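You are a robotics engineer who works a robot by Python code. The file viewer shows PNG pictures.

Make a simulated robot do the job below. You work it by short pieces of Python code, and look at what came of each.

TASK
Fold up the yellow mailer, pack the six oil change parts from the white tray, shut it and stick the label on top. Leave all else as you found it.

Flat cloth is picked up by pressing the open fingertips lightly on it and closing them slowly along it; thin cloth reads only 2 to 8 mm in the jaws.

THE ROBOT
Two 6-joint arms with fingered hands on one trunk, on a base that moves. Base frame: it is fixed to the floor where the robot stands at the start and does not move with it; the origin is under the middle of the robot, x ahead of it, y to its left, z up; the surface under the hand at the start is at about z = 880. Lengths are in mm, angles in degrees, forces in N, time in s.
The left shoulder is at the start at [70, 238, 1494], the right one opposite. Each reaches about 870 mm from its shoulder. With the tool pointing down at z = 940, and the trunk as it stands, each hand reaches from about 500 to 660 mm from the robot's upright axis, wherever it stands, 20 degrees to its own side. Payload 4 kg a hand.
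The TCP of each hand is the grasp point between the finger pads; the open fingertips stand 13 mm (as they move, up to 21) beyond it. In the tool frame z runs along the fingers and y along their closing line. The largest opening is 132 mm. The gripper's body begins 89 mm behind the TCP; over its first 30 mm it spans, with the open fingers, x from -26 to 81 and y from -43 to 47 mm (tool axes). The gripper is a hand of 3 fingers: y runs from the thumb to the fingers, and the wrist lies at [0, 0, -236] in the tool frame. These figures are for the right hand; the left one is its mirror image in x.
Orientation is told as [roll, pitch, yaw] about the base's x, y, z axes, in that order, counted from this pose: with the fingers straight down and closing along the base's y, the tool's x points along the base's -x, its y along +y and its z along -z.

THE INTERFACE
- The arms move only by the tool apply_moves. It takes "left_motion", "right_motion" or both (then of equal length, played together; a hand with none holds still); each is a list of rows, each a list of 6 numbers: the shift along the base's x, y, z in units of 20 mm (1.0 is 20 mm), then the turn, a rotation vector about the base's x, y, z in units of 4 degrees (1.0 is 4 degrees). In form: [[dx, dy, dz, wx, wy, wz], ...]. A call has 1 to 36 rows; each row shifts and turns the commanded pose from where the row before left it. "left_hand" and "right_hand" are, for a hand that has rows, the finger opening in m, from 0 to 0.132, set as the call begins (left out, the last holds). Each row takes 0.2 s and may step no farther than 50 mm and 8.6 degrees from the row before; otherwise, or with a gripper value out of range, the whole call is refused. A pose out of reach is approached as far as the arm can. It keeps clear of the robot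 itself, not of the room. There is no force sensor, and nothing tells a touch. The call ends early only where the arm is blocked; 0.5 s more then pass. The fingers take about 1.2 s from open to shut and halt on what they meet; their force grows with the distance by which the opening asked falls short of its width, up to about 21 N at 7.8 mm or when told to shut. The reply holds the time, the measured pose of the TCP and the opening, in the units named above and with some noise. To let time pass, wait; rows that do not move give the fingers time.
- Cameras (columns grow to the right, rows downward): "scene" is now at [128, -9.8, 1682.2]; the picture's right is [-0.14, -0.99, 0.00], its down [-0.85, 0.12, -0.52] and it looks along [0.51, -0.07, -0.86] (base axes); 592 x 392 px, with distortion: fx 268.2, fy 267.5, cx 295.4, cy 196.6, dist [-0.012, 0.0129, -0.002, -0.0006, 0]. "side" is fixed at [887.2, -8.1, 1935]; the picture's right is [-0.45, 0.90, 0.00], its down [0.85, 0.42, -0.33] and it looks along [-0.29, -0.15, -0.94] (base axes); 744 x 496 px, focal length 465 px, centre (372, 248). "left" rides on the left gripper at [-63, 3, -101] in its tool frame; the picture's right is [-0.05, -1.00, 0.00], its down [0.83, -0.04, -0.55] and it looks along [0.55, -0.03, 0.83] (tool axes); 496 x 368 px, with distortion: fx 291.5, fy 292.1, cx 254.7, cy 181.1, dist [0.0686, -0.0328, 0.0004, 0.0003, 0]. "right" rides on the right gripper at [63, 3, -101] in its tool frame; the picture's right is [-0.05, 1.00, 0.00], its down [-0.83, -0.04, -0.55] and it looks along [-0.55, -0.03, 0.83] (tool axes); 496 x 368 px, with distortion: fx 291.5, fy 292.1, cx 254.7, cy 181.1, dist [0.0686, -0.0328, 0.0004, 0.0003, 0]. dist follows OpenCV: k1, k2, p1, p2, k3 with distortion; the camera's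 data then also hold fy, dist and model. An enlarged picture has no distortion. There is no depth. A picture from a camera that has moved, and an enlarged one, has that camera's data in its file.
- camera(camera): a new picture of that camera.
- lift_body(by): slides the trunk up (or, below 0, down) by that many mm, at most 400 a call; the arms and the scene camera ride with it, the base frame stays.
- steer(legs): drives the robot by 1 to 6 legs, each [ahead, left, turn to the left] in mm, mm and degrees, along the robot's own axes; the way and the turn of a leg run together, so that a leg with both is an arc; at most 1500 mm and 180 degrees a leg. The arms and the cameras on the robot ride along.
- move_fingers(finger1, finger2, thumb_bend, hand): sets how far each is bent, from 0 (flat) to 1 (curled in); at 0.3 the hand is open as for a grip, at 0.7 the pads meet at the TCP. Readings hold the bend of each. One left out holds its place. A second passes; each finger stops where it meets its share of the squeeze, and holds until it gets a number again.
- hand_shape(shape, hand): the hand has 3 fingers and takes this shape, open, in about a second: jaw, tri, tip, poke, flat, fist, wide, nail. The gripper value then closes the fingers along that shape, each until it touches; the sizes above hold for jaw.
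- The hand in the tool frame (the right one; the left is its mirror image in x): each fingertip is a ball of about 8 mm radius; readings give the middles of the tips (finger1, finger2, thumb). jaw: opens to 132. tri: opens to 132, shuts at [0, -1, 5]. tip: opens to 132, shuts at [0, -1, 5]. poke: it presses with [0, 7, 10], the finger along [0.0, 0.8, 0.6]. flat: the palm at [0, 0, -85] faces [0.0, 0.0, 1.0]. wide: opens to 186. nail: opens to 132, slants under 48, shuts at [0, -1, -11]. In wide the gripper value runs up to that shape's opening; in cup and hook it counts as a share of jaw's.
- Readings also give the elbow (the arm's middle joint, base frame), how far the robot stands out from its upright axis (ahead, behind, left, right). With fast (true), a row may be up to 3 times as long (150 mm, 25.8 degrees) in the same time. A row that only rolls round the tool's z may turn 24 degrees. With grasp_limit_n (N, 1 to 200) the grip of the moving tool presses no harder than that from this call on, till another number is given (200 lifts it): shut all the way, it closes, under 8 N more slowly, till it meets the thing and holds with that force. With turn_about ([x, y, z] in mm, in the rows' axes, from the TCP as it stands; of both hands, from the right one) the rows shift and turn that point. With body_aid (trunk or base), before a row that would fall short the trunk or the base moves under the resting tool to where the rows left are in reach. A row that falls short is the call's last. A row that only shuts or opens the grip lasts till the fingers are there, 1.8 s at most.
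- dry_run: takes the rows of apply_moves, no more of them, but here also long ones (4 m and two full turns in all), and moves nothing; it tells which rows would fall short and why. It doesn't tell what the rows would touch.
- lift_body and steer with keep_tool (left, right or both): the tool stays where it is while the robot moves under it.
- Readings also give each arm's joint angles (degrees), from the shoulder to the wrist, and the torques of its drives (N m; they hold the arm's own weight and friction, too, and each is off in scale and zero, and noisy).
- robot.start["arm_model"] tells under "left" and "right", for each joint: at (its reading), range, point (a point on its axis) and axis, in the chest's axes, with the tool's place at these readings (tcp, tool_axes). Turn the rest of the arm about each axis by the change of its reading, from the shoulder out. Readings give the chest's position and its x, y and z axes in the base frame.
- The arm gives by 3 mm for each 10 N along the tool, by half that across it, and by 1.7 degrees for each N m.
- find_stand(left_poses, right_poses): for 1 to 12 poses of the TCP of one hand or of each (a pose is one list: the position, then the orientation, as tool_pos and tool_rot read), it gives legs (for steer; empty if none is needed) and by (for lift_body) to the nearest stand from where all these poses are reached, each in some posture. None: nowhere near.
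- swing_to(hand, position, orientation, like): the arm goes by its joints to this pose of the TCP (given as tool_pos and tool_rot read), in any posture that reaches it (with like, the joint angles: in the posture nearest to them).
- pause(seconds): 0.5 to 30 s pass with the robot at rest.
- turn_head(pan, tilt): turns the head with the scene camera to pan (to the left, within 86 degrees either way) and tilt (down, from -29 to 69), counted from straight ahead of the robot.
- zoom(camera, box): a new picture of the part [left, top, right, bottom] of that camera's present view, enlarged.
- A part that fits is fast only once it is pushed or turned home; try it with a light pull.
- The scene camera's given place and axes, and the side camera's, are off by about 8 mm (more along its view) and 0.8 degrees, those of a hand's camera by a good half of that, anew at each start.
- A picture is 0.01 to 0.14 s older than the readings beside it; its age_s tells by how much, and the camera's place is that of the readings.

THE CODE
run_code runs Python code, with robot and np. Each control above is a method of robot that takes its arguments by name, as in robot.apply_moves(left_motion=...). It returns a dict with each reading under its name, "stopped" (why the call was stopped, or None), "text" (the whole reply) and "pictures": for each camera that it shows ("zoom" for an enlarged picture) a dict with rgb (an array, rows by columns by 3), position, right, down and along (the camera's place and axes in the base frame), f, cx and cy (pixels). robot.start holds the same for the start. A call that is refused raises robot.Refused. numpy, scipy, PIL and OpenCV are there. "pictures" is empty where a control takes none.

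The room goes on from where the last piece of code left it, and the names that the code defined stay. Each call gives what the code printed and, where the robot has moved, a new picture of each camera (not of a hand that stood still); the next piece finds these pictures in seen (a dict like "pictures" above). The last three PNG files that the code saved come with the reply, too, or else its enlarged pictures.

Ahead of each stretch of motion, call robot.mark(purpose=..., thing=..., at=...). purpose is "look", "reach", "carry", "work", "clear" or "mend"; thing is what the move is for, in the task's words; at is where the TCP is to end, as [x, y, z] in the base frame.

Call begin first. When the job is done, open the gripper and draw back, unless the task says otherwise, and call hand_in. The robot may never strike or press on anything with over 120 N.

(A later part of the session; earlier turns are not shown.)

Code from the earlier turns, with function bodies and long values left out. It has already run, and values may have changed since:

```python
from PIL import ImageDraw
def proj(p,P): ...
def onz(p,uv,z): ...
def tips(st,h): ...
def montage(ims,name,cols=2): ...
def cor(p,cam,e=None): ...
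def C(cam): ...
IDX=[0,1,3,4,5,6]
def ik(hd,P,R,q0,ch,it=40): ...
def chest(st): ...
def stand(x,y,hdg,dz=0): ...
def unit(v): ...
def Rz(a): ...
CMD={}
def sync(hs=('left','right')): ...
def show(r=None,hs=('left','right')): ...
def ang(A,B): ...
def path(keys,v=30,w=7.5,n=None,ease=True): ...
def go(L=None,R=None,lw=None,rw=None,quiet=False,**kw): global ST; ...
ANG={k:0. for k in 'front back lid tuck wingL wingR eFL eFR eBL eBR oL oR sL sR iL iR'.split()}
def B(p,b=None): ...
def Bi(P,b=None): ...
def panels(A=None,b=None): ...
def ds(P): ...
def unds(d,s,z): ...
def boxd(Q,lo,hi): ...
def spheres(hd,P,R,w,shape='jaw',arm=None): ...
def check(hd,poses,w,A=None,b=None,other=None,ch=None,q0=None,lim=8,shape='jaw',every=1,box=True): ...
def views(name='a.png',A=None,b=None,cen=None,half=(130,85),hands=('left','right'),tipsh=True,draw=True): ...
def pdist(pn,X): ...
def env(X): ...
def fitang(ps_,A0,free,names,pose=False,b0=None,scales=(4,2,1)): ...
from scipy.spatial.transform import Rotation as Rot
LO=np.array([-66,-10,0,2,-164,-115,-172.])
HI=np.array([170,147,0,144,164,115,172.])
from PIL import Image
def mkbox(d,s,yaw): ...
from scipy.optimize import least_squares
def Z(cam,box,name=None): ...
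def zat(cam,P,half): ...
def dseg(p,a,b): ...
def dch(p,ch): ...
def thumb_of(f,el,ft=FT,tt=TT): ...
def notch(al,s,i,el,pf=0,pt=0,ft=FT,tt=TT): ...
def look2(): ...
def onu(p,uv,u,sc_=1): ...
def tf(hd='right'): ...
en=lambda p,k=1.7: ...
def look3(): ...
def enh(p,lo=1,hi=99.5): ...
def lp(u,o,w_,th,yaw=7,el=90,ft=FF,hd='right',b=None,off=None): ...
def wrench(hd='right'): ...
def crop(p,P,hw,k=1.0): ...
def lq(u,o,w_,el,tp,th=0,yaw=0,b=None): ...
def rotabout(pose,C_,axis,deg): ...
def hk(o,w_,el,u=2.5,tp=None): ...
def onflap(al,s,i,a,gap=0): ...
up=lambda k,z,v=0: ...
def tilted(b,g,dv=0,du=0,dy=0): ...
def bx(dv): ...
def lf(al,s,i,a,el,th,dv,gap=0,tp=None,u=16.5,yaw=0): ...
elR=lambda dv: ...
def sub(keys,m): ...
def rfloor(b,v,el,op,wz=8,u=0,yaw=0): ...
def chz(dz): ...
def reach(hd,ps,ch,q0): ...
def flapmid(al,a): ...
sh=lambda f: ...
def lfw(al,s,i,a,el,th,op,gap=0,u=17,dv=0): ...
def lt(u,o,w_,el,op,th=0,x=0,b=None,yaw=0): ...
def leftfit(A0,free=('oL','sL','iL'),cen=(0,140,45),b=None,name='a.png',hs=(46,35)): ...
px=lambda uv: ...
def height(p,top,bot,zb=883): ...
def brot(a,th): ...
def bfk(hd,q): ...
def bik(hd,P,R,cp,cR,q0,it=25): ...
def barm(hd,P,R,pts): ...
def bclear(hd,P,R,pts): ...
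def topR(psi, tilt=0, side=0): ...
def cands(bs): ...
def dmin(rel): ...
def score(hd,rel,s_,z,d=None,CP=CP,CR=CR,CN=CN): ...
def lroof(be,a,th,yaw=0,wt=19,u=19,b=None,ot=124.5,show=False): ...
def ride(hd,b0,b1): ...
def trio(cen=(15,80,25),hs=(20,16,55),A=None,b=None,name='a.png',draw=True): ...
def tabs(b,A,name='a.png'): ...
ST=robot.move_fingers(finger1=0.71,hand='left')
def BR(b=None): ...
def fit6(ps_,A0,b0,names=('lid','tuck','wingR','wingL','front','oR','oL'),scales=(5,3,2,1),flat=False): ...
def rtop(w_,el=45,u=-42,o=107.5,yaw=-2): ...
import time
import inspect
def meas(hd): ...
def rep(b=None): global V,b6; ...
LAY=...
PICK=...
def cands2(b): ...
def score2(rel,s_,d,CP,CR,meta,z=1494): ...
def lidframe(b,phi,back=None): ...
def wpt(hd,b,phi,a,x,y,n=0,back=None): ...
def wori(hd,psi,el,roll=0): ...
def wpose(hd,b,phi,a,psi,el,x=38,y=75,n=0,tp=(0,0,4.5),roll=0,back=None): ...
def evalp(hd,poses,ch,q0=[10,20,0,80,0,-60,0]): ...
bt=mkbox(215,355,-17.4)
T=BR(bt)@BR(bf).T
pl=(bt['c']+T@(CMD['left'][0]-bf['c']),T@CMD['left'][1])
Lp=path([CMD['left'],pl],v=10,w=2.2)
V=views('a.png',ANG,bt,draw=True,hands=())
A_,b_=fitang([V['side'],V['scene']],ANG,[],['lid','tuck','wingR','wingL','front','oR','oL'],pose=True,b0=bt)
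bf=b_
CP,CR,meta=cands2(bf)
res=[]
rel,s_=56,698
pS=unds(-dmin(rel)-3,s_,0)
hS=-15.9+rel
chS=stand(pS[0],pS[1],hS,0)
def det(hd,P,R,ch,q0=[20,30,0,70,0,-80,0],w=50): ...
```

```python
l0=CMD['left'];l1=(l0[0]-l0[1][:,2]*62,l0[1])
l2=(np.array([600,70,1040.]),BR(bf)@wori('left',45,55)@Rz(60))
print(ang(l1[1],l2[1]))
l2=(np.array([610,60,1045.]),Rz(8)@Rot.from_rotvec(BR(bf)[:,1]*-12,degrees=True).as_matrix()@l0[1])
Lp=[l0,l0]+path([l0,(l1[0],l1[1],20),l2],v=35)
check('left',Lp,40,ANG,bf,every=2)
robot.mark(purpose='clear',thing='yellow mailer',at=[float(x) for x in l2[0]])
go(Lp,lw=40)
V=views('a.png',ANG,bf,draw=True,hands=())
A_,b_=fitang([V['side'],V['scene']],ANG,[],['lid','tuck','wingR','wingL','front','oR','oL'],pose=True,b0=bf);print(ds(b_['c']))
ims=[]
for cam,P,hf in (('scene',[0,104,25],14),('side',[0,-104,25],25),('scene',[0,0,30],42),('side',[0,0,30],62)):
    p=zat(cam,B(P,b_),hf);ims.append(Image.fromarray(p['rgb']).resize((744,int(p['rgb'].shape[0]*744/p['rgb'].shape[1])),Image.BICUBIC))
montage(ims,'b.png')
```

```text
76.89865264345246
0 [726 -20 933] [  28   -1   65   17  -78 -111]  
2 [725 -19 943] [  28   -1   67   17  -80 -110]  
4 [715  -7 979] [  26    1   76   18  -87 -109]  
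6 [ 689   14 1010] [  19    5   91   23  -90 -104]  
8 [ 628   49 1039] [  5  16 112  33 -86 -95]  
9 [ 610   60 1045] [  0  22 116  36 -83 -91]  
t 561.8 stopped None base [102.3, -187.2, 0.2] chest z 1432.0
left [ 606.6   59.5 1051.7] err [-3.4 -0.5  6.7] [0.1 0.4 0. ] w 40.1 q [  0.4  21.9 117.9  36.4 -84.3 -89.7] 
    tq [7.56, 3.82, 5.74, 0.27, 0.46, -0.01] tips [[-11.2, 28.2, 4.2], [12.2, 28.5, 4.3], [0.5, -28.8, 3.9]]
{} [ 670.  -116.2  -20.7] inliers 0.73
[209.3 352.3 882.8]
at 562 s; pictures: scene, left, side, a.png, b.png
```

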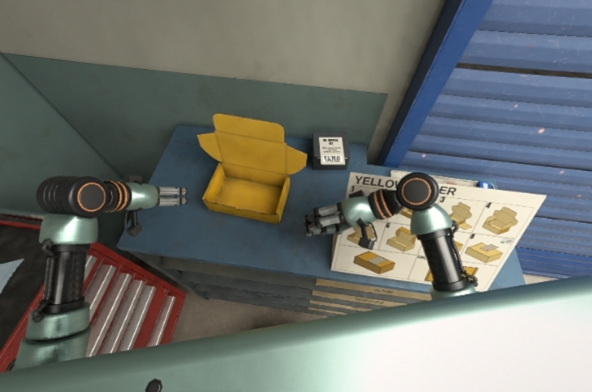

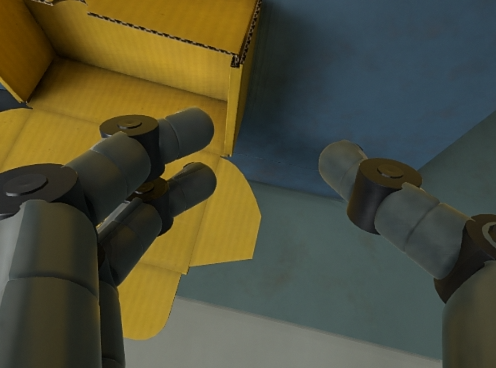

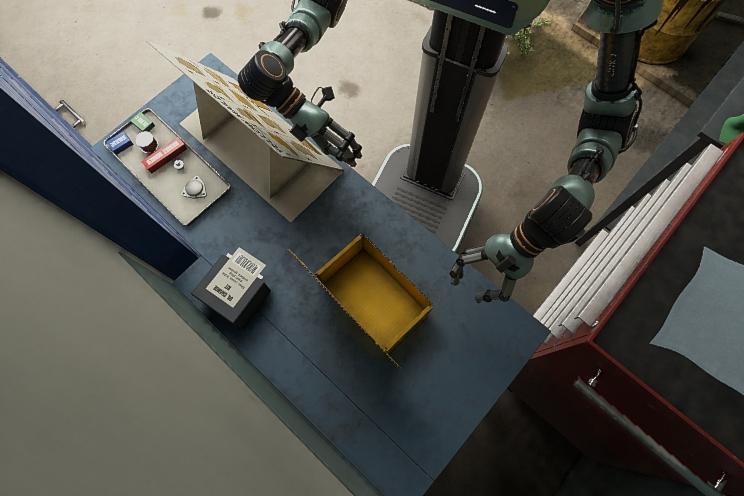

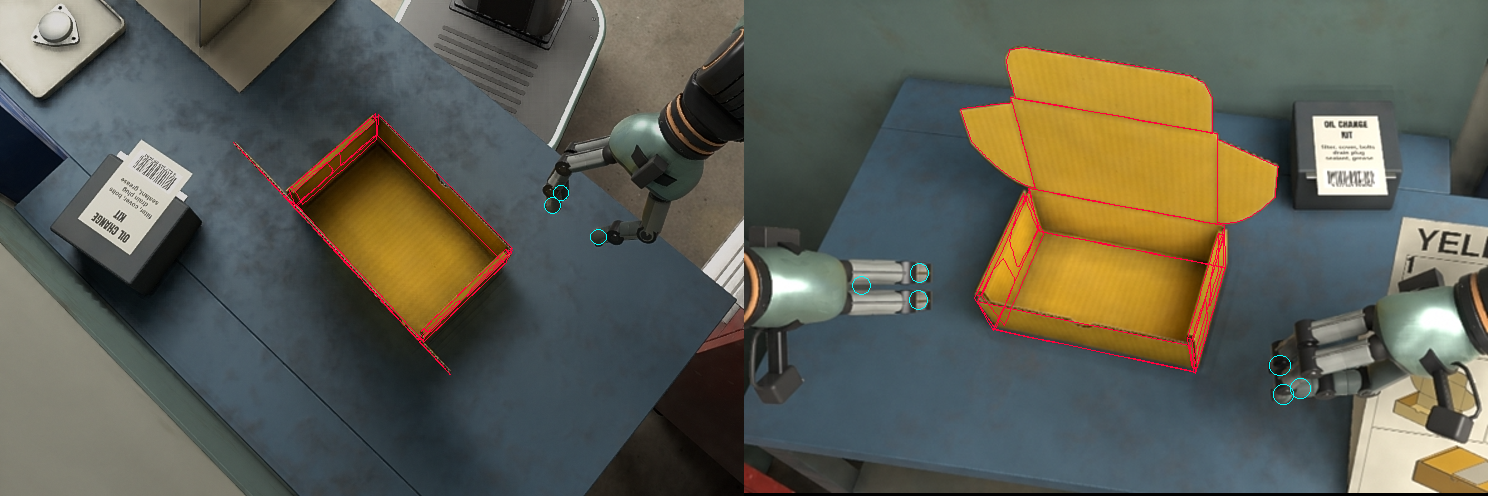

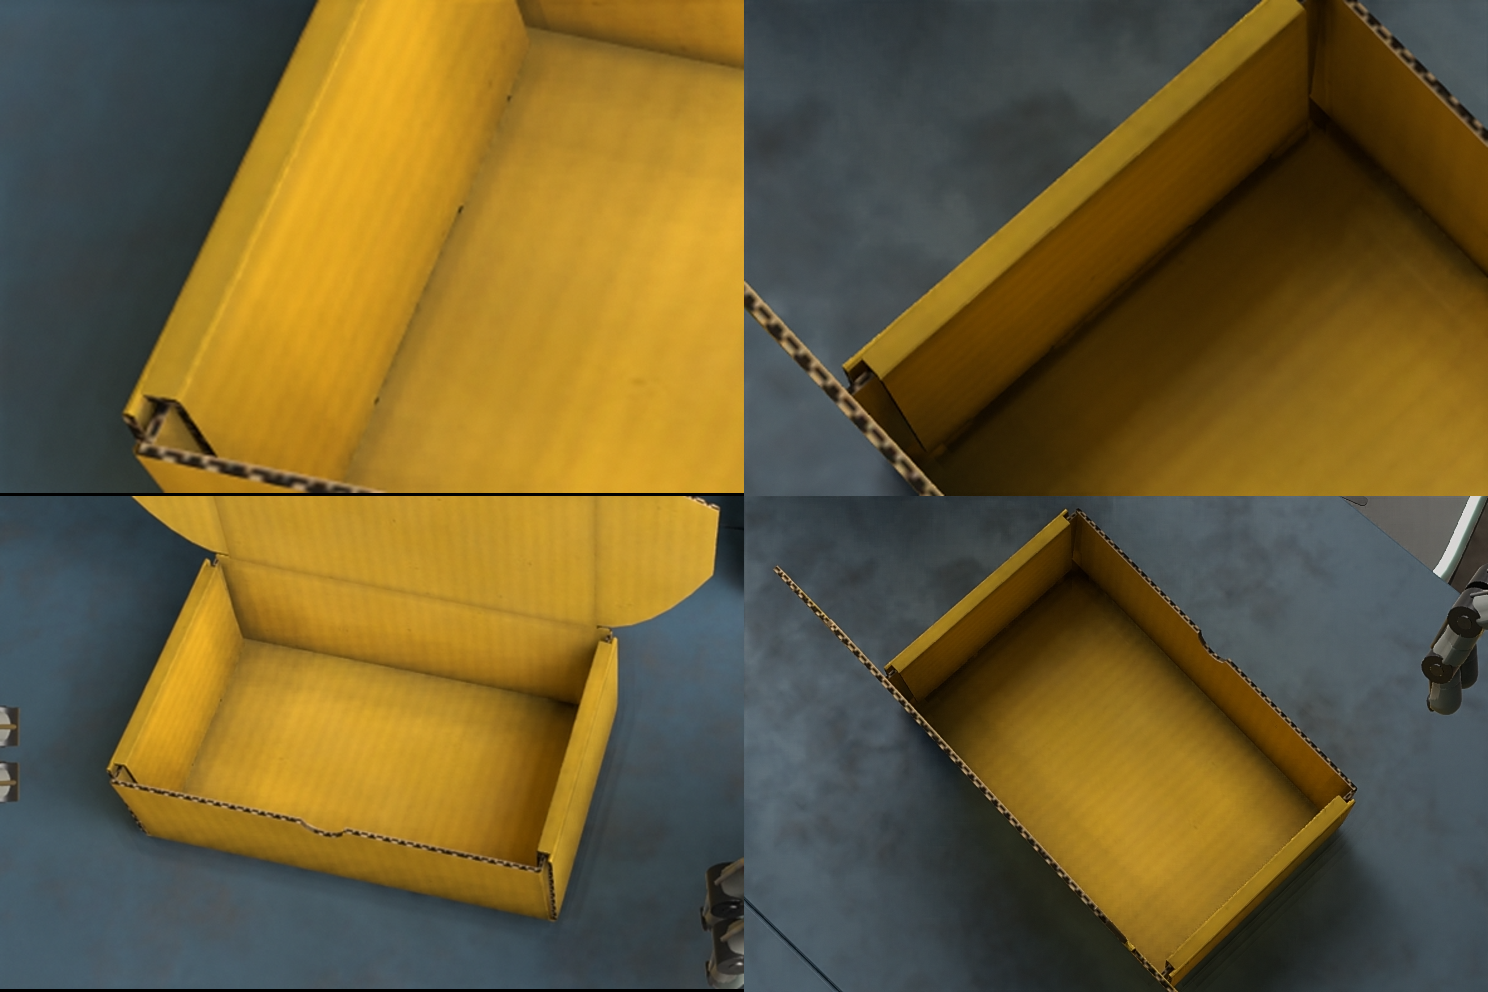

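```python
bf=b_;BOX=bf;B0=bf
def toolsph(hd,w):
    N,X,r=spheres(hd,np.zeros(3),np.eye(3),w);return N,X,r
ARMF=((0,58),(.15,55),(.3,50),(.45,42),(.6,40),(.75,45),(.87,46))
def fkw(hd,Q,ch):
    q=np.zeros((len(Q),7));q[:,IDX]=Q;p,R,pts,_=bfk(hd,q)
    return p@ch[1].T+ch[0],ch[1]@R,pts@ch[1].T+ch[0]
def allsph(hd,P,R,pts,T,r):
    X=P[:,None]+np.einsum('nij,kj->nki',R,T);e,wr,sh=pts[:,3],pts[:,5],pts[:,1]
    A=np.stack([e+(wr-e)*t for t,_ in ARMF]+[sh+(e-sh)*t for t in(.5,.75)],1)
    return np.concatenate([X,A],1),np.r_[r,[x for _,x in ARMF],52,52]
def obst(X,b):
    sh_=X.shape[:-1];X=X.reshape(-1,3);D=env(X);Q=ds(X);L=(X-b['c'])@BR(b)
    o=dict(sign=D['sign'],wall=D['wall'],disp=boxd(Q,(330,540,870),(490,690,962)),tray=boxd(Q,(225,795,870),(392,1146,916)),table=D['table'],
           stand=boxd(Q,(100,690,870),(200,990,1080)),body=boxd(L,(-74,-116,-3),(78,116,72)))
    pn=panels(ANG,b);o['lid']=np.min([pdist(pn[n],X) for n in('lid','tuck','wingL','wingR')],0)
    return {k:v.reshape(sh_) for k,v in o.items()}
from scipy.interpolate import BSpline
def plan(hd,qa,qb,ch,w,held=None,b=None,init=None,mar=28,K=5,N=36,tiltmax=35,ends=(0.6,0.6),verbose=True):
    b=b or BOX;Nn,T,r=toolsph(hd,w);keep=[i for i,n in enumerate(Nn) if i%2==0 or 'tip' in n or n in('cam','lamp','wrist','palm','neck')]
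    T=T[keep];r=r[keep];Nn=[Nn[i] for i in keep]
    if held is not None: T=np.r_[T,held[0]];r=np.r_[r,held[1]];Nn+=['part']*len(held[1])
    Nn+=['fore']*7+['upper']*2
    kn=np.r_[[0]*3,np.linspace(0,1,K),[1]*3];t=np.linspace(0,1,N);M=BSpline.design_matrix(t,kn,3).toarray()
    qa=np.array(qa,float)[IDX];qb=np.array(qb,float)[IDX];gre=np.array([kn[i+1:i+4].mean() for i in range(1,K+1)])
    x0=qa+(qb-qa)*gre[:,None]
    if init is not None: x0=x0+np.array(init,float)*np.sin(np.pi*gre)[:,None]
    def Qs(x,M=M): return M@np.r_[qa[None],x.reshape(K,6),qb[None]]
    Pe,Re,pe=fkw(hd,np.array([qa,qb]),ch);Xe,rr=allsph(hd,Pe,Re,pe,T,r);De=obst(Xe,b)
    mk={k:np.minimum(mar,np.minimum((De[k][0]-rr).min()-1+t*120,(De[k][1]-rr).min()-1+(1-t)*120)) for k in De}
    lo=LO[IDX]+5.;hi=HI[IDX]-5.;lo[2]=28;hi[4]=-22
    lo=np.minimum(lo,np.minimum(qa,qb)-.5);hi=np.maximum(hi,np.maximum(qa,qb)+.5)
    def res(x):
        Q=Qs(x);P,R,pts=fkw(hd,Q,ch);X,rr=allsph(hd,P,R,pts,T,r);D=obst(X,b)
        o=[np.diff(P,axis=0).ravel()*.12,np.diff(P,2,axis=0).ravel()*.6,np.diff(Q,axis=0).ravel()*.25,np.diff(Q,2,axis=0).ravel()*1.,np.diff(R[:,:,2],axis=0).ravel()*25]
        for k in D:o.append(np.maximum(mk[k][:,None]-(D[k]-rr),0).max(1)*1.5)
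        o+=[np.maximum(lo-Q,0).ravel()*3,np.maximum(Q-hi,0).ravel()*3,np.maximum(np.degrees(np.arccos(np.clip(-R[:,2,2],-1,1)))-tiltmax,0)*.6]
        d0=unit(P[1]-P[0]);d1=unit(P[-2]-P[-1]);o+=[d0[:2]*ends[0]*10,d1[:2]*ends[1]*10]
        return np.concatenate(o)
    s=least_squares(res,x0.ravel(),max_nfev=60,x_scale=10.,diff_step=None)
    tt=np.linspace(0,1,150);Q=Qs(s.x,BSpline.design_matrix(tt,kn,3).toarray());P,R,pts=fkw(hd,Q,ch);X,rr=allsph(hd,P,R,pts,T,r);D=obst(X,b)
    if verbose:
        print('cost %.0f len %.0f zmax %.0f tilt %.0f'%(s.cost,np.linalg.norm(np.diff(P,axis=0),axis=1).sum(),P[:,2].max(),np.degrees(np.arccos(-R[:,2,2].max()))),'qmin',Q.min(0).round().tolist(),'qmax',Q.max(0).round().tolist())
        print('   ',' '.join('%s:%s:%.0f@%.2f'%(k,Nn[np.unravel_index((D[k]-rr).argmin(),D[k].shape)[1]],(D[k]-rr).min(),tt[np.unravel_index((D[k]-rr).argmin(),D[k].shape)[0]]) for k in D if (D[k]-rr).min()<45))
    return Q,P,R,s.cost
def ikb(hd,P,R,ch,q0=None):
    best=None
    for q_ in ([q0] if q0 is not None else [])+[[-40,60,0,65,95,-40,a] for a in(-100,0,100)]+[[25,5,0,55,0,-75,a] for a in(-100,0,100)]:
        q,e,_=ik(hd,P,R,q_,ch,it=80)
        if e<.5 and q[5]<0: return q
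        if best is None or e<best[0]:best=(e,q)
    print('IK short',round(best[0],1));return best[1]
def upz(ps,dz): return (ps[0]+[0,0,dz],ps[1])
t0=time.time()
pk=(np.array([519.4,-865,895]),topR(-15,-12));pl=(B([37,10,12],bf),topR(90+bf['yaw'],-12))
qa=ikb('right',*upz(pk,60),chS);qb=ikb('right',*upz(pl,85),chS);print(qa.round(),qb.round())
Q,P,R,c=plan('right',qa,qb,chS,34,held=(np.array([[-12,0,3],[12,0,3.]]),np.array([22,22.])))
print(time.time()-t0);print(np.c_[ds(P[::10]),Q[::10]].round().astype(int))
```

```text
IK short 320.3
[-66.  94.   0.  66. 148. -15.   2.] [ 31.  -2.   0.  60. -12. -85. -28.]
cost 549 len 647 zmax 1017 tilt 29 qmin [-66.0, -3.0, 60.0, -18.0, -108.0, -53.0] qmax [31.0, 94.0, 111.0, 148.0, -15.0, 120.0]
    sign:neck:28@0.70 wall:wrist:-47@0.00 disp:part:28@0.58 stand:th:27@0.67 body:part:-2@1.00 lid:part:7@1.00
13.787915468215942
[[ 482  880 1004  -66   94   66  148  -15    2]
 [ 464  843 1002  -62   93   71  132  -17   31]
 [ 445  808 1001  -58   93   78  108  -18   58]
 [ 427  775 1003  -54   93   85   82  -21   83]
 [ 409  746 1006  -51   90   92   59  -26  102]
 [ 390  723 1008  -46   84   99   42  -33  116]
 [ 373  704 1013  -40   75  105   31  -44  120]
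 [ 358  692 1017  -34   66  109   25  -57  112]
 [ 338  684 1017  -26   56  110   22  -71   88]
 [ 310  673 1014  -18   46  110   21  -85   52]
 [ 276  650 1009  -11   36  108   18  -98   12]
 [ 245  612 1003   -3   25  105   12 -106  -23]
 [ 225  561  997    3   14  100    0 -108  -46]
 [ 219  499  992   10    4   92  -12 -104  -53]
 [ 226  421  986   19   -2   78  -18  -96  -46]]
at 562 s; pictures: none, as the robot has not moved
```

```python
LAY={'green':((35,-22),'v',12),'blue':((-22,-22),'v',12),'red':((8,-22),'v',32),'plug':((3,18),'u',16),'filter':((3,-68),'u',22),'cover':((3,64),'u',12)}
TL=(-16,-10,-5,0,5,10,16)
def cands3(b):
    P=[];R=[];meta=[]
    pn=[v for n,v in panels(ANG,b).items() if n in('lid','tuck','wingL','wingR','front','back','iL','iR')]
    for k,(p,ps_) in PICK.items():
        for psi in ps_:
            for tl in TL:
                R_=topR(psi,tl)
                for h in (0,55): P.append(np.array(p,float)+[0,0,h]);R.append(R_);meta.append((k,0,psi,tl))
        (u,v),ax,w=LAY[k]
        for psi in ((90,270) if ax=='v' else (0,180)):
            for tl in TL:
                R_=topR(psi+b['yaw'],tl);p=B([u,v,w],b);N,X,r=spheres('right',p,R_,45)
                if min((pdist(x,X)-r).min() for x in pn)>3:
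                    for h in (0,80): P.append(p+[0,0,h]);R.append(R_);meta.append((k,1,psi,tl))
    return np.array(P,float),np.array(R),meta[::2]
def score3(rel,s_,d,CP,CR,meta,z=1494):
    p=unds(d,s_,0);ch=stand(p[0],p[1],-15.9+rel,z-1494);ispl=np.repeat([m[1] for m in meta],2)
    best=np.full(len(CP),-999.)
    for a in (-90,90):
        q0=np.where(ispl[:,None]==1,[25,5,0,55,0,-75,a],[-30,50,0,60,80,-50,a])
        q,e,pts=bik('right',CP,CR,ch[0],ch[1],q0,it=18)
        m=np.minimum(q[:,IDX]-LO[IDX],HI[IDX]-q[:,IDX]);m[:,2]=(q[:,3]-22)*.5;m[:,4]=np.minimum(m[:,4],(-q[:,5]-15)*.7)
        best=np.maximum(best,np.minimum(np.where(e<1,m.min(1)*4,-e),bclear('right',CP,CR,pts)-8))
    sc=best.reshape(-1,2).min(1);out={}
    for k in PICK:
        bb=(-999,)
        for tl in TL:
            a=[(sc[i],m_[2]) for i,m_ in enumerate(meta) if m_[0]==k and m_[1]==0 and m_[3]==tl];c=[(sc[i],m_[2]) for i,m_ in enumerate(meta) if m_[0]==k and m_[1]==1 and m_[3]==tl]
            if a and c: a=max(a);c=max(c);bb=max(bb,(round(min(a[0],c[0])),tl,a[1],round(a[0]),c[1],round(c[0])))
        out[k]=bb
    return out
CP,CR,meta=cands3(bf);RES=[];t0=time.time()
for rel in (40,44,48,52,56):
    for s_ in (620,650,680,710,740):
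        RES.append((rel,s_,score3(rel,s_,-dmin(rel)-3,CP,CR,meta)))
print(time.time()-t0)
for rel,s_,o in RES: print(rel,s_,{k:(v[0],v[3],v[5]) for k,v in o.items()})
```

```text
5.357946157455444
40 620 {'cover': (-18, 14, -18), 'plug': (5, 17, 5), 'red': (7, 21, 7), 'filter': (24, 28, 24), 'green': (3, 4, 3), 'blue': (-50, -50, 5)}
40 650 {'cover': (-40, 10, -40), 'plug': (-12, 17, -12), 'red': (0, 19, 0), 'filter': (12, 28, 12), 'green': (-14, 18, -14), 'blue': (-12, -11, -12)}
40 680 {'cover': (-62, 5, -62), 'plug': (-35, 17, -35), 'red': (-21, 16, -21), 'filter': (2, 30, 2), 'green': (-35, 17, -35), 'blue': (-31, -11, -31)}
40 710 {'cover': (-91, 1, -91), 'plug': (-56, 13, -56), 'red': (-48, 13, -48), 'filter': (-20, 32, -20), 'green': (-64, 16, -64), 'blue': (-58, -11, -58)}
40 740 {'cover': (-126, 1, -126), 'plug': (-75, 9, -75), 'red': (-83, 10, -83), 'filter': (-43, 36, -43), 'green': (-91, 19, -91), 'blue': (-86, -11, -86)}
44 620 {'cover': (10, 22, 10), 'plug': (22, 22, 22), 'red': (25, 29, 25), 'filter': (35, 35, 36), 'green': (6, 6, 20), 'blue': (-55, -55, -48)}
44 650 {'cover': (-1, 20, -1), 'plug': (13, 22, 13), 'red': (16, 29, 16), 'filter': (31, 32, 31), 'green': (12, 12, 12), 'blue': (-22, -22, 13)}
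44 680 {'cover': (-25, 17, -25), 'plug': (5, 21, 5), 'red': (1, 22, 1), 'filter': (20, 33, 20), 'green': (-7, 25, -7), 'blue': (-12, -11, -12)}
44 710 {'cover': (-46, 11, -46), 'plug': (-7, 18, -7), 'red': (-16, 21, -16), 'filter': (11, 33, 11), 'green': (-27, 0, -27), 'blue': (-23, -20, -23)}
44 740 {'cover': (-79, 5, -79), 'plug': (-32, 17, -32), 'red': (-41, 17, -41), 'filter': (3, 33, 3), 'green': (-52, -37, -52), 'blue': (-51, -15, -51)}
48 620 {'cover': (27, 30, 27), 'plug': (33, 36, 33), 'red': (30, 30, 43), 'filter': (28, 28, 37), 'green': (8, 8, 38), 'blue': (-34, -10, -34)}
48 650 {'cover': (19, 30, 19), 'plug': (25, 25, 31), 'red': (22, 22, 34), 'filter': (28, 28, 37), 'green': (1, 1, 28), 'blue': (-18, -18, 30)}
48 680 {'cover': (-7, 28, -7), 'plug': (22, 25, 22), 'red': (24, 25, 24), 'filter': (31, 31, 36), 'green': (12, 12, 12), 'blue': (-11, -11, 5)}
48 710 {'cover': (-31, 25, -31), 'plug': (14, 30, 14), 'red': (2, 15, 2), 'filter': (28, 28, 29), 'green': (-11, 12, -11), 'blue': (-17, -17, -2)}
48 740 {'cover': (-52, 20, -52), 'plug': (-14, 28, -14), 'red': (-12, 15, -12), 'filter': (20, 28, 20), 'green': (-27, 3, -27), 'blue': (-20, 5, -20)}
52 620 {'cover': (37, 37, 39), 'plug': (19, 19, 56), 'red': (18, 18, 35), 'filter': (15, 15, 21), 'green': (-10, -10, 54), 'blue': (-33, -33, 5)}
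52 650 {'cover': (28, 28, 36), 'plug': (19, 19, 48), 'red': (18, 18, 24), 'filter': (15, 15, 30), 'green': (-4, -4, 45), 'blue': (-8, 1, -8)}
52 680 {'cover': (15, 30, 15), 'plug': (33, 33, 39), 'red': (16, 18, 16), 'filter': (15, 15, 28), 'green': (-1, -1, 29), 'blue': (2, 19, 2)}
52 710 {'cover': (-14, 30, -14), 'plug': (28, 28, 31), 'red': (9, 18, 9), 'filter': (-5, 17, -5), 'green': (-1, -1, 12), 'blue': (17, 23, 17)}
52 740 {'cover': (-34, 30, -34), 'plug': (0, 22, 0), 'red': (4, 18, 4), 'filter': (-29, 19, -29), 'green': (-53, -53, -5), 'blue': (1, 14, 1)}
56 620 {'cover': (12, 12, 60), 'plug': (12, 12, 45), 'red': (7, 7, 53), 'filter': (8, 8, 14), 'green': (-35, -35, 55), 'blue': (-43, -43, 23)}
56 650 {'cover': (32, 32, 52), 'plug': (1, 1, 46), 'red': (-6, -6, 31), 'filter': (-13, -13, 31), 'green': (-26, -26, 57), 'blue': (-4, -4, 14)}
56 680 {'cover': (32, 32, 39), 'plug': (1, 1, 47), 'red': (-6, -6, 22), 'filter': (-27, -27, 31), 'green': (-10, -10, 46), 'blue': (-2, -2, 19)}
56 710 {'cover': (1, 30, 1), 'plug': (19, 19, 47), 'red': (-6, -6, 14), 'filter': (11, 11, 19), 'green': (-7, -7, 28), 'blue': (5, 5, 40)}
56 740 {'cover': (-20, 21, -20), 'plug': (32, 37, 32), 'red': (-6, -6, 9), 'filter': (-78, -78, -13), 'green': (-93, -93, 17), 'blue': (5, 5, 22)}
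at 562 s; pictures: none, as the robot has not moved
```

```python
np.set_printoptions(precision=3,suppress=True)
for hd in ('right','left'):
    p,R,pts,axs=bfk(hd,np.zeros((1,7)));print(hd,p,R[0],pts[0],axs[0],sep='\n')
np.set_printoptions(precision=1,suppress=True)
```

```text
right
[[  68.079 -237.739 -871.807]]
[[-0.     1.     0.003]
 [ 1.     0.     0.   ]
 [ 0.     0.003 -1.   ]]
[[  65.5   -168.1      0.6  ]
 [  65.504 -237.9      0.599]
 [  65.84  -237.894  -95.525]
 [  96.383 -237.849 -319.784]
 [  66.741 -237.774 -420.858]
 [  67.38  -237.746 -635.402]
 [  67.554 -237.746 -690.403]]
[[ 0.    -1.    -0.   ]
 [-1.     0.    -0.003]
 [ 0.     0.     0.   ]
 [-0.    -1.    -0.   ]
 [ 0.003  0.    -1.   ]
 [-0.    -1.    -0.   ]
 [ 0.003  0.    -1.   ]]
left
[[  68.221  237.554 -871.691]]
[[-0.     1.     0.003]
 [ 1.     0.     0.   ]
 [ 0.     0.003 -1.   ]]
[[  65.5    167.7      0.7  ]
 [  65.497  237.5      0.701]
 [  65.773  237.439  -95.493]
 [  96.354  237.535 -319.76 ]
 [  66.768  237.493 -420.831]
 [  67.432  237.508 -635.289]
 [  67.62   237.509 -690.29 ]]
[[ 0.    -1.    -0.   ]
 [ 1.    -0.     0.003]
 [ 0.     0.     0.   ]
 [-0.    -1.    -0.   ]
 [-0.003 -0.     1.   ]
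 [ 0.    -1.    -0.   ]
 [-0.003 -0.     1.   ]]
at 562 s; pictures: none, as the robot has not moved
```

```python
RZERO=np.array([[0,1,0],[1,0,0],[0,0,-1.]])
def aik(hd,P,R,ch):
    P=np.atleast_2d(P);R=np.reshape(R,(-1,3,3));sg=1 if hd=='right' else -1
    Rl=ch[1].T@R;W=(P-236.4*R[:,:,2]-ch[0])@ch[1]-[65.5,-sg*237.7,.65]
    a=np.array([30.9,-320.4]);f=np.array([-29,-315.6]);la,lf=np.hypot(*a),np.hypot(*f);off=np.arctan2(a[0],-a[1])-np.arctan2(f[0],-f[1])
    D=np.linalg.norm(W,axis=1);g=np.arccos(np.clip((D*D-la*la-lf*lf)/(2*la*lf),-1,1));q4=g+off
    wx=a[0]+f[0]*np.cos(q4)-f[1]*np.sin(q4);wz=a[1]+f[0]*np.sin(q4)+f[1]*np.cos(q4);k=np.maximum(D/(la+lf),1)
    sn=sg*W[:,1]/k/wz;q2=np.arcsin(np.clip(sn,-1,1));q1=np.arctan2(W[:,0],-W[:,2])-np.arctan2(wx,-wz*np.cos(q2))
    Ra=brot([0,-1,0],q1)@brot([-sg,0,0],q2)@brot([0,-1,0],q4);M=np.swapaxes(Ra,1,2)@Rl@RZERO.T
    be=np.arccos(np.clip(M[:,2,2],-1,1));al=np.arctan2(M[:,1,2],M[:,0,2]);ga=np.arctan2(M[:,2,1],-M[:,2,0])
    Q=np.degrees(np.c_[q1,q2,q4,-sg*al,-be,-ga])
    return Q,la+lf-D-np.maximum(abs(sn)-1,0)*500
def q7(Q): q=np.zeros(7);q[IDX]=Q;return q
for hd in('left','right'): print(aik(hd,*meas(hd),chest(ST)),ST[hd+'_joint angles'])
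def marg(hd,P,R,ch,w=45):
    Q,re=aik(hd,P,R,ch);_,_,pts=fkw(hd,Q,ch)
    m=np.minimum(Q-LO[IDX],HI[IDX]-Q)*5;m[:,2]=re*2;m[:,4]=np.minimum(m[:,4],(-Q[:,4]-12)*3)
    return np.c_[m,bclear(hd,np.atleast_2d(P),np.reshape(R,(-1,3,3)),pts)-5],Q
MN=['q1','q2','reach','q5','q6','q7','clear']
def partopt(k,ch,b,psis=None,show_=False):
    p,ps_=PICK[k];(u,v),ax,w=LAY[k];p=np.array(p,float);pb=B([u,v,w],b);out=[]
    tls=np.arange(-16,17,4);sds=(-6,0,6)
    C_=[(t,s) for t in tls for s in sds]
    pn=[x for n,x in panels(ANG,b).items() if n in('lid','tuck','wingL','wingR','front','back','iL','iR')];_,T,r=toolsph('right',{'filter':56,'cover':54,'plug':36}.get(k,44))
    def ev(P0,psi,h,wall=False):
        R=np.array([topR(psi,t,s) for t,s in C_]);n=len(R)
        m,Q=marg('right',np.r_[np.tile(P0,(n,1)),np.tile(P0+[0,0,h],(n,1))],np.r_[R,R],ch);m=np.minimum(m[:n],m[n:])
        if wall:
            X=(P0+np.einsum('nij,kj->nki',R,T)).reshape(-1,3);c=(np.min([pdist(x,X) for x in pn],0).reshape(n,-1)-r).min(1);m=np.c_[m,c*4]
        return m
    A=[(psi,ev(p,psi,35)) for psi in (psis or ps_)];Bq=[(psi,ev(pb,psi+b['yaw'],60,True)) for psi in((90,270) if ax=='v' else(0,180))]
    pen=np.array([abs(t)*.3+abs(s)*.8 for t,s in C_])
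    for pa,ma in A:
        for pb_,mb in Bq:
            s=np.minimum(np.minimum(ma.min(1),mb.min(1)),45)-pen;i=s.argmax()
            out.append((round(s[i]),pa,pb_,int(C_[i][0]),int(C_[i][1]),(MN+['box'])[ma[i].argmin()],round(ma[i].min()),(MN+['box'])[mb[i].argmin()],round(mb[i].min())))
    out.sort(reverse=True);return out if show_ else out[0]
t0=time.time();RES=[]
for rel in (44,48,52,56):
    for s_ in (640,665,690,715):
        p=unds(-dmin(rel)+3,s_,0);ch=stand(p[0],p[1],-15.9+rel,0)
        o={k:partopt(k,ch,bf) for k in PICK};RES.append((rel,s_,o));print(rel,s_,{k:v[0] for k,v in o.items()})
print(time.time()-t0)
```

```text
(array([[  0.7,  21.6, 117.2,  36.2, -84. ,  90.1]]), array([256.2])) [0.4, 21.9, 0.0, 117.9, 36.4, -84.3, -89.7]
(array([[-10.3,  14.1, 122.7,  66.1, -93.4, -65.8]]), array([281.3])) [-10.6, 13.8, 0.0, 123.6, 65.8, -93.8, -65.5]
44 640 {'cover': 1, 'plug': 13, 'red': 22, 'filter': 32, 'green': 14, 'blue': -2}
44 665 {'cover': -21, 'plug': 9, 'red': 13, 'filter': 24, 'green': 8, 'blue': 3}
44 690 {'cover': -43, 'plug': -2, 'red': 5, 'filter': 15, 'green': 3, 'blue': -2}
44 715 {'cover': -79, 'plug': -18, 'red': -8, 'filter': 9, 'green': -19, 'blue': -14}
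48 640 {'cover': 21, 'plug': 32, 'red': 40, 'filter': 35, 'green': 16, 'blue': -6}
48 665 {'cover': 8, 'plug': 25, 'red': 34, 'filter': 34, 'green': 29, 'blue': 3}
48 690 {'cover': -14, 'plug': 17, 'red': 25, 'filter': 32, 'green': 23, 'blue': 11}
48 715 {'cover': -49, 'plug': 10, 'red': 17, 'filter': 26, 'green': 7, 'blue': 4}
52 640 {'cover': 28, 'plug': 35, 'red': 18, 'filter': 34, 'green': 22, 'blue': -6}
52 665 {'cover': 25, 'plug': 36, 'red': 15, 'filter': 32, 'green': 26, 'blue': -1}
52 690 {'cover': 5, 'plug': 34, 'red': 13, 'filter': 29, 'green': 21, 'blue': 15}
52 715 {'cover': -19, 'plug': 28, 'red': 15, 'filter': 15, 'green': 27, 'blue': 20}
56 640 {'cover': 27, 'plug': 17, 'red': 13, 'filter': 14, 'green': 12, 'blue': 3}
56 665 {'cover': 28, 'plug': 17, 'red': 9, 'filter': 20, 'green': 13, 'blue': 8}
56 690 {'cover': 25, 'plug': 26, 'red': 9, 'filter': 25, 'green': 13, 'blue': 20}
56 715 {'cover': 5, 'plug': 35, 'red': 9, 'filter': 14, 'green': 17, 'blue': 22}
4.250048875808716
at 562 s; pictures: none, as the robot has not moved
```

```python
src=inspect.getsource(aik).replace('-be,-ga]','-be,-sg*ga]');exec(src)
print(aik('left',*meas('left'),chest(ST)))
rel,s_=53,683;pS=unds(-dmin(rel)+3,s_,0);hS=-15.9+rel;chS=stand(pS[0],pS[1],hS,0);print(pS,hS,dmin(rel))
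for k in PICK:
    print(k)
    for x in partopt(k,chS,bf,show_=True)[:4]:print('   ',x)
```

```text
(array([[  0.7,  21.6, 117.2,  36.2, -84. , -90.1]]), array([256.2]))
[  85.7 -293.6    0. ] 37.1 307.09261711295864
cover
    (21, 330, 180, -16, 0, 'clear', 29, 'reach', 26)
    (21, 150, 0, 16, 0, 'clear', 29, 'reach', 26)
    (21, 0, 0, 16, 0, 'clear', 33, 'reach', 26)
    (13, 180, 0, 16, 0, 'clear', 18, 'reach', 26)
plug
    (36, 330, 180, -12, 0, 'clear', 44, 'box', 40)
    (35, 150, 0, 12, 0, 'clear', 44, 'box', 38)
    (33, 90, 0, 8, 0, 'clear', 35, 'box', 39)
    (29, 300, 180, -12, 0, 'clear', 33, 'box', 40)
red
    (13, 67, 270, 8, 0, 'clear', 29, 'box', 16)
    (10, 247, 90, -8, 0, 'clear', 13, 'q2', 27)
    (4, 67, 90, 8, 0, 'clear', 29, 'box', 6)
    (-60, 247, 270, 0, -6, 'q1', -55, 'box', -48)
filter
    (26, 160, 0, -16, 0, 'reach', 31, 'box', 33)
    (26, -20, 180, 16, 0, 'reach', 31, 'box', 34)
    (23, 130, 180, 12, 0, 'clear', 27, 'box', 34)
    (23, -50, 0, -12, 0, 'clear', 27, 'box', 34)
green
    (22, 165, 90, -8, 0, 'reach', 24, 'q2', 42)
    (10, -15, 90, -4, -6, 'q1', 18, 'reach', 16)
    (-37, 165, 270, 0, 0, 'q1', -18, 'box', -37)
    (-37, -15, 270, 0, 0, 'q1', -18, 'box', -37)
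blue
    (12, 66, 270, -4, -6, 'reach', 18, 'box', 34)
    (9, 66, 90, -4, -6, 'reach', 18, 'q2', 15)
    (-7, 246, 270, 12, 0, 'clear', -4, 'q2', 1)
    (-7, 246, 90, 12, 0, 'clear', -4, 'reach', 39)
at 562 s; pictures: none, as the robot has not moved
```

```python
def legto(x,y,h):
    b=ST['robot x, y, heading'];th=h-b[2];D=Rz(-b[2]-th/2)@[x-b[0],y-b[1],0];k=np.sinc(np.radians(th/2)/np.pi)
    return [float(D[0]/k),float(D[1]/k),float(th)]
def simleg(leg,dz=0,n=9):
    b=ST['robot x, y, heading'];cz=ST['chest position'][2]+dz
    for t in np.linspace(0,1,n):
        th=leg[2]*t;p=np.array([b[0],b[1],0])+Rz(b[2]+th/2)@[leg[0]*t,leg[1]*t,0]*np.sinc(np.radians(th/2)/np.pi);ch=stand(p[0],p[1],b[2]+th,cz-1494);o=[]
        for hd in('left','right'):
            Nn,T,r=toolsph(hd,ST[hd+'_width']);P,R,pts=fkw(hd,np.array(ST[hd+'_joint angles'])[IDX][None],ch);X,rr=allsph(hd,P,R,pts,T,r);D=obst(X,BOX);D['cab']=env(X[0])['chest'][None]
            o.append(sorted((round((d-rr).min()),k) for k,d in D.items())[:2])
        print(ds(p)[:2].round(),round(b[2]+th+15.9),'edge gap',round(-ds(p)[0]-dmin(b[2]+th+15.9)+30),o)
leg=legto(pS[0],pS[1],hS);print(leg);simleg(leg,62)
```

```text
[-50.5846097846484, -97.14584298381669, 36.9]
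[-317.  576.] 16 edge gap 53 [[(157, 'body'), (187, 'lid')], [(60, 'sign'), (73, 'stand')]]
[-319.  590.] 21 edge gap 50 [[(170, 'body'), (220, 'table')], [(63, 'sign'), (86, 'stand')]]
[-321.  603.] 25 edge gap 46 [[(188, 'body'), (220, 'table')], [(63, 'sign'), (96, 'stand')]]
[-320.  617.] 30 edge gap 42 [[(211, 'body'), (216, 'cab')], [(63, 'sign'), (106, 'stand')]]
[-319.  631.] 35 edge gap 39 [[(210, 'cab'), (224, 'table')], [(66, 'sign'), (118, 'stand')]]
[-317.  644.] 39 edge gap 36 [[(204, 'cab'), (235, 'table')], [(74, 'sign'), (128, 'stand')]]
[-314.  657.] 44 edge gap 33 [[(201, 'cab'), (248, 'table')], [(80, 'sign'), (119, 'stand')]]
[-309.  670.] 48 edge gap 30 [[(201, 'cab'), (265, 'table')], [(83, 'sign'), (111, 'stand')]]
[-304.  683.] 53 edge gap 27 [[(203, 'cab'), (286, 'table')], [(84, 'sign'), (101, 'stand')]]
at 562 s; pictures: none, as the robot has not moved
```

```python
b0_=ST['robot x, y, heading'];z0=ST['chest position'][2]
pe=Rz(hS)@(meas('right')[0]-[b0_[0],b0_[1],0])+[pS[0],pS[1],62]
robot.mark(purpose='reach',thing='oil change parts in the white tray',at=[float(x) for x in pe])
r=robot.lift_body(by=62);ST=r;print(r['stopped'],r['chest position'])
r=robot.steer(legs=[leg]);ST=r;print(r['stopped'],r['robot x, y, heading'],r['chest position'])
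b1_=ST['robot x, y, heading']
for hd in('left','right'):
    ride(hd,b0_,b1_);CMD[hd]=(CMD[hd][0]+[0,0,ST['chest position'][2]-z0],CMD[hd][1])
show();print(ds(np.array([b1_[0],b1_[1],0])))
```

```text
None [105.4, -184.7, 1492.3]
stopped in leg 1: the robot was blocked (the scanner: something stands in the base's way); the commanded pose is now the measured one [83.7, -255.2, 25.7] [85.5, -258.9, 1491.1]
t 569.1 stopped stopped in leg 1: the robot was blocked (the scanner: something stands in the base's way); the commanded pose is now the measured one base [83.7, -255.2, 25.7] chest z 1491.1
left [ 435.4  177.1 1112.5] err [-0.1 -9.4  8.4] [-0.1  0.5 -0.4] w 40.1 q [  0.4  21.9 117.9  36.5 -84.4 -89.7] 
    tq [7.1, 4.93, 5.89, 0.08, 0.54, 0.06] tips [[-11.2, 28.2, 4.2], [12.2, 28.5, 4.3], [0.5, -28.8, 3.9]]
right [ 445.8 -185.7 1129.9] err [ 1.6 -3.8  5.6] [-0.1 -0.3 -0.4] w 9.3 q [-10.7  13.7 123.8  65.8 -93.8 -65.4] 
    tq [5.69, 2.15, 6.15, 0.58, 0.32, -0.02] tips [[11.8, 11.6, 5.1], [-12.1, 12.9, 4.9], [0.1, -12.6, 3.7]]
[-316.6  646.7    0. ]
at 569 s; pictures: scene, right, left, side
```

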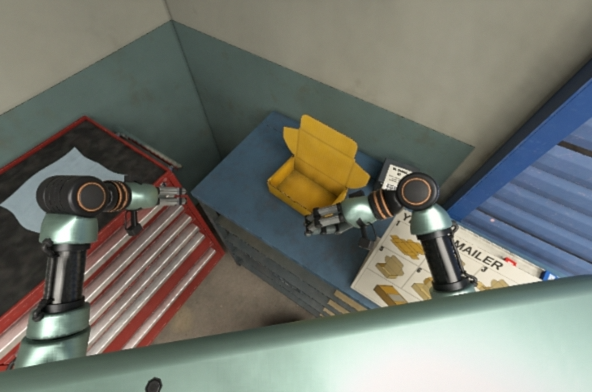

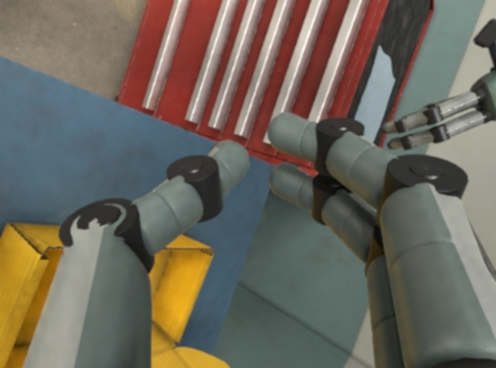

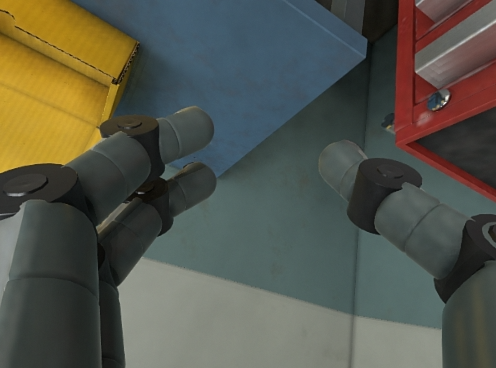

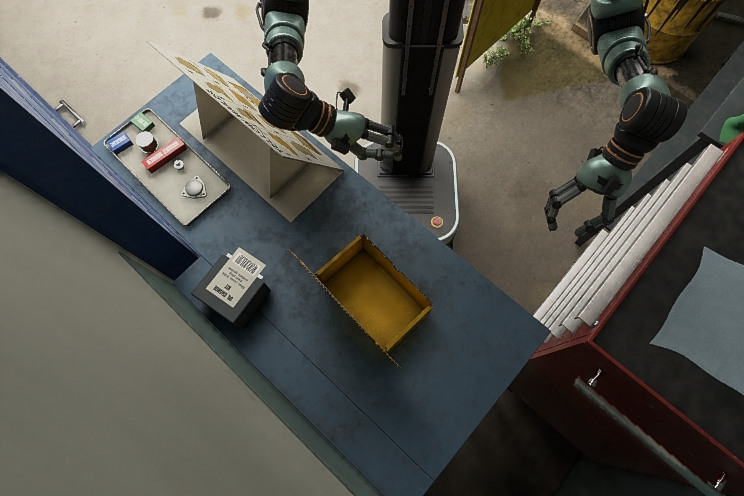

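```python
print(ST['text'][:1500])
p=cor(Z('side',[320,0,560,260]),'side');s=1100/p['rgb'].shape[1]
I=Image.fromarray(p['rgb']).resize((1100,int(p['rgb'].shape[0]*s)),Image.BICUBIC);D=ImageDraw.Draw(I)
bb=ST['robot x, y, heading']
def baseoutline(bb,hl=235,hw=215,r=90,z=200):
    o=[]
    for cx,cy,a0 in((1,1,0),(-1,1,90),(-1,-1,180),(1,-1,270)):
        for a in np.radians(np.linspace(a0,a0+90,10)): o.append([cx*(hl-r)+r*np.cos(a),cy*(hw-r)+r*np.sin(a),z])
    return np.array(o+o[:1])@Rz(bb[2]).T+[bb[0],bb[1],0]
for z,c in((0,(255,0,0)),(200,(0,255,0))):
    D.line([tuple(x) for x in (proj(p,baseoutline(bb,z=z))+.5)*s],fill=c)
I.save('a.png')
ps=C('side')
for uv in((459,91),(515,25)): P=onz(ps,uv,0);print(uv,P,ds(P),Rz(-bb[2])@(P-[bb[0],bb[1],0]))
p=cor(Z('scene',[180,180,400,340]),'scene');Image.fromarray(p['rgb']).resize((1000,int(p['rgb'].shape[0]*1000/p['rgb'].shape[1])),Image.BICUBIC).save('b.png')
```

```text
time_s: 569.1
left_tool_pos: [435.4, 177.1, 1112.5]
left_tool_rot: [12.8, 31.5, -163.9]
left_width: 40.1
left_shape: wide
left_bend: [0.58, 0.58, 0.58]
left_fingertips: [[-11.2, 28.2, 4.2], [12.2, 28.5, 4.3], [0.5, -28.8, 3.9]]
left_joint angles: [0.4, 21.9, 0.0, 117.9, 36.5, -84.4, -89.7]
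left_joint torques: [7.1, 4.93, -0.09, 5.89, 0.08, 0.54, 0.06]
left_elbow: [19.2, 105.9, 1197.1]
right_tool_pos: [445.8, -185.7, 1129.9]
right_tool_rot: [52.8, -0.2, 21.6]
right_width: 9.3
right_shape: wide
right_bend: [0.68, 0.68, 0.67]
right_fingertips: [[11.8, 11.6, 5.1], [-12.1, 12.9, 4.9], [0.1, -12.6, 3.7]]
right_joint angles: [-10.7, 13.7, 0.0, 123.8, 65.8, -93.8, -65.4]
right_joint torques: [5.69, 2.15, 0.2, 6.15, 0.58, 0.32, -0.02]
right_elbow: [259.6, -525.6, 1182.3]
trunk travel left (down, up): [-939.0, 1.0]
robot x, y, heading: [83.7, -255.2, 25.7]
stands out: [531.0, 267.0, 423.0, 373.0]
chest position: [85.5, -258.9, 1491.1]
chest axes: [[0.9014, 0.4329, -0.0015], [-0.4329, 0.9014, -0.0002], [0.0013, 0.0008, 1.0]]
head pan, tilt: [-7.8, 58.6]
stopped in leg 1: the robot was blocked (the scanner: something stands in the base's way); the commanded pose is now the measured one
(459, 91) [-642.9 -282.4    0. ] [-1007.9   871.9     0. ] [-666.5  290.6    0. ]
(515, 25) [-1158.3  -177.      0. ] [-1532.4   911.7     0. ] [-1085.2   609.1     0. ]
at 569 s; pictures: a.png, b.png
```

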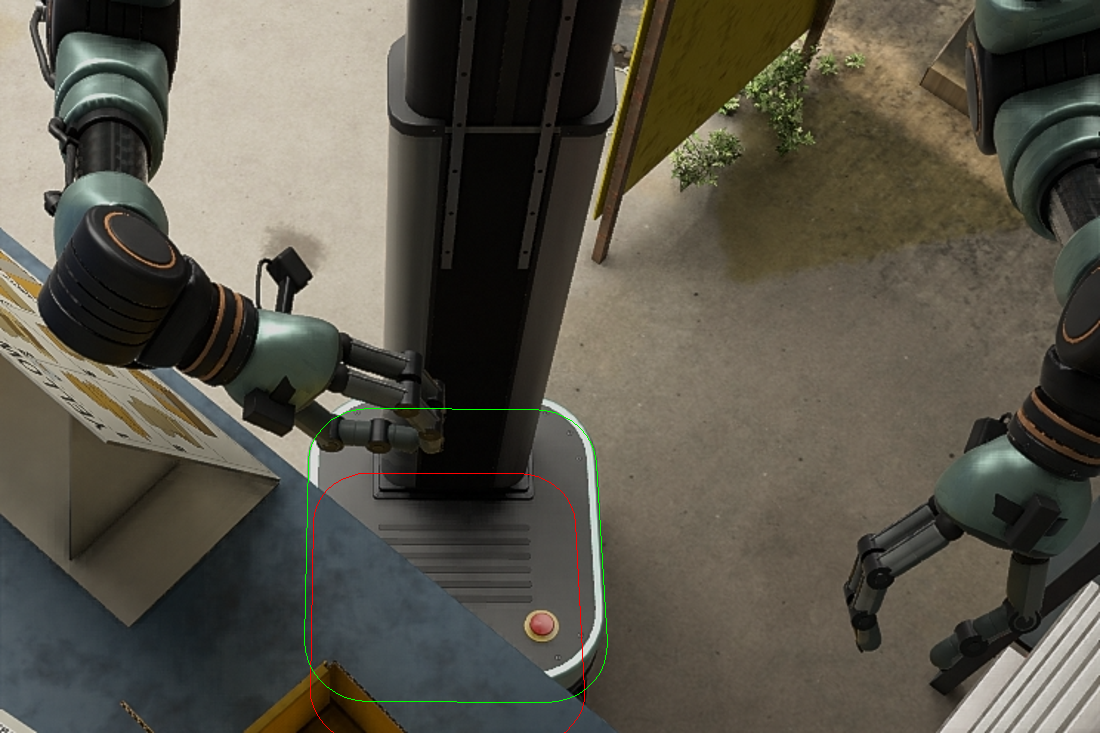

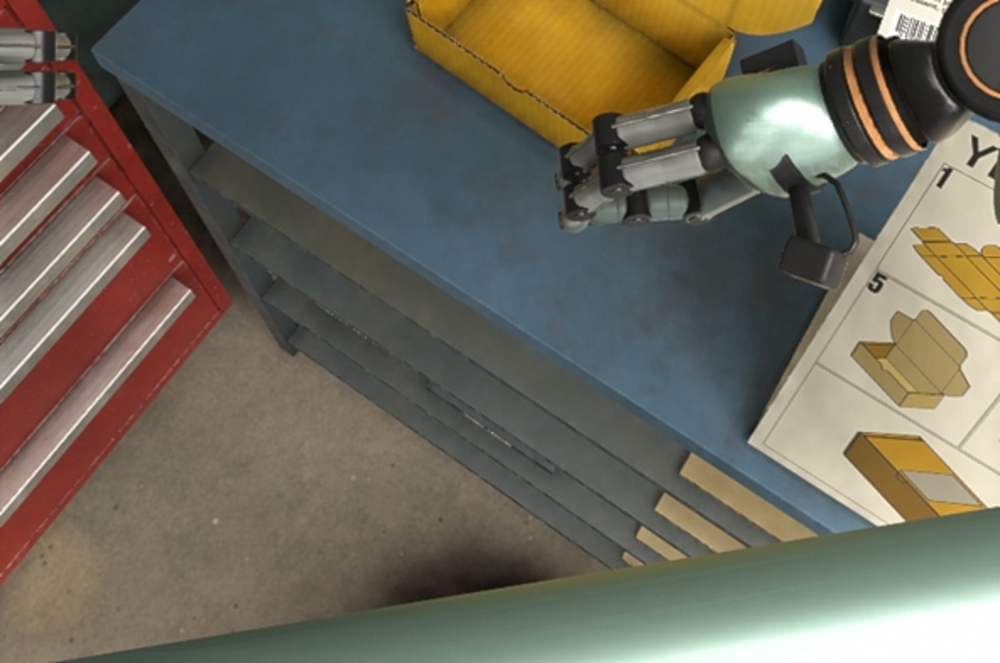

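```python
sync()
LAY['cover']=((3,60),'u',12);LAY['plug']=((3,15),'u',16);LAY['green']=((33,-24),'v',12);LAY['blue']=((-22,-24),'v',12);LAY['red']=((6,-24),'v',32);LAY['filter']=((3,-69),'u',22)
for rel in (48,51,54,57,60):
    for s_ in (660,675,690,705,720):
        p=unds(-dmin(rel)-9,s_,0);ch=stand(p[0],p[1],-15.9+rel,-2)
        o={k:partopt(k,ch,bf) for k in PICK};print(rel,s_,{k:v[0] for k,v in o.items()})
```

```text
48 660 {'cover': 11, 'plug': 30, 'red': 38, 'filter': 35, 'green': 17, 'blue': -2}
48 675 {'cover': 1, 'plug': 28, 'red': 33, 'filter': 35, 'green': 19, 'blue': 3}
48 690 {'cover': -16, 'plug': 24, 'red': 31, 'filter': 34, 'green': 15, 'blue': 10}
48 705 {'cover': -37, 'plug': 19, 'red': 25, 'filter': 32, 'green': 10, 'blue': 13}
48 720 {'cover': -58, 'plug': -1, 'red': 14, 'filter': 29, 'green': 2, 'blue': 7}
51 660 {'cover': 23, 'plug': 38, 'red': 44, 'filter': 34, 'green': 23, 'blue': 1}
51 675 {'cover': 13, 'plug': 37, 'red': 44, 'filter': 34, 'green': 29, 'blue': -1}
51 690 {'cover': 5, 'plug': 35, 'red': 39, 'filter': 32, 'green': 24, 'blue': 8}
51 705 {'cover': -14, 'plug': 34, 'red': 38, 'filter': 32, 'green': 27, 'blue': 15}
51 720 {'cover': -35, 'plug': 21, 'red': 28, 'filter': 29, 'green': 21, 'blue': 15}
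54 660 {'cover': 27, 'plug': 35, 'red': 21, 'filter': 25, 'green': 25, 'blue': 6}
54 675 {'cover': 25, 'plug': 35, 'red': 21, 'filter': 28, 'green': 23, 'blue': 12}
54 690 {'cover': 16, 'plug': 36, 'red': 21, 'filter': 30, 'green': 17, 'blue': 11}
54 705 {'cover': 5, 'plug': 36, 'red': 21, 'filter': 29, 'green': 22, 'blue': 15}
54 720 {'cover': -13, 'plug': 32, 'red': 21, 'filter': 14, 'green': 21, 'blue': 21}
57 660 {'cover': 28, 'plug': 17, 'red': 16, 'filter': 13, 'green': 16, 'blue': 10}
57 675 {'cover': 27, 'plug': 17, 'red': 11, 'filter': 23, 'green': 16, 'blue': 17}
57 690 {'cover': 25, 'plug': 19, 'red': 9, 'filter': 14, 'green': 9, 'blue': 23}
57 705 {'cover': 18, 'plug': 35, 'red': 9, 'filter': 26, 'green': 16, 'blue': 21}
57 720 {'cover': 5, 'plug': 35, 'red': 12, 'filter': 16, 'green': 11, 'blue': 25}
60 660 {'cover': 25, 'plug': 14, 'red': 9, 'filter': 11, 'green': 5, 'blue': 2}
60 675 {'cover': 27, 'plug': 7, 'red': 9, 'filter': 10, 'green': 6, 'blue': 8}
60 690 {'cover': 27, 'plug': 8, 'red': 9, 'filter': 8, 'green': 7, 'blue': 15}
60 705 {'cover': 25, 'plug': 17, 'red': 9, 'filter': 13, 'green': 9, 'blue': 16}
60 720 {'cover': 21, 'plug': 17, 'red': 7, 'filter': 7, 'green': 4, 'blue': 15}
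at 569 s; pictures: none, as the robot has not moved
```

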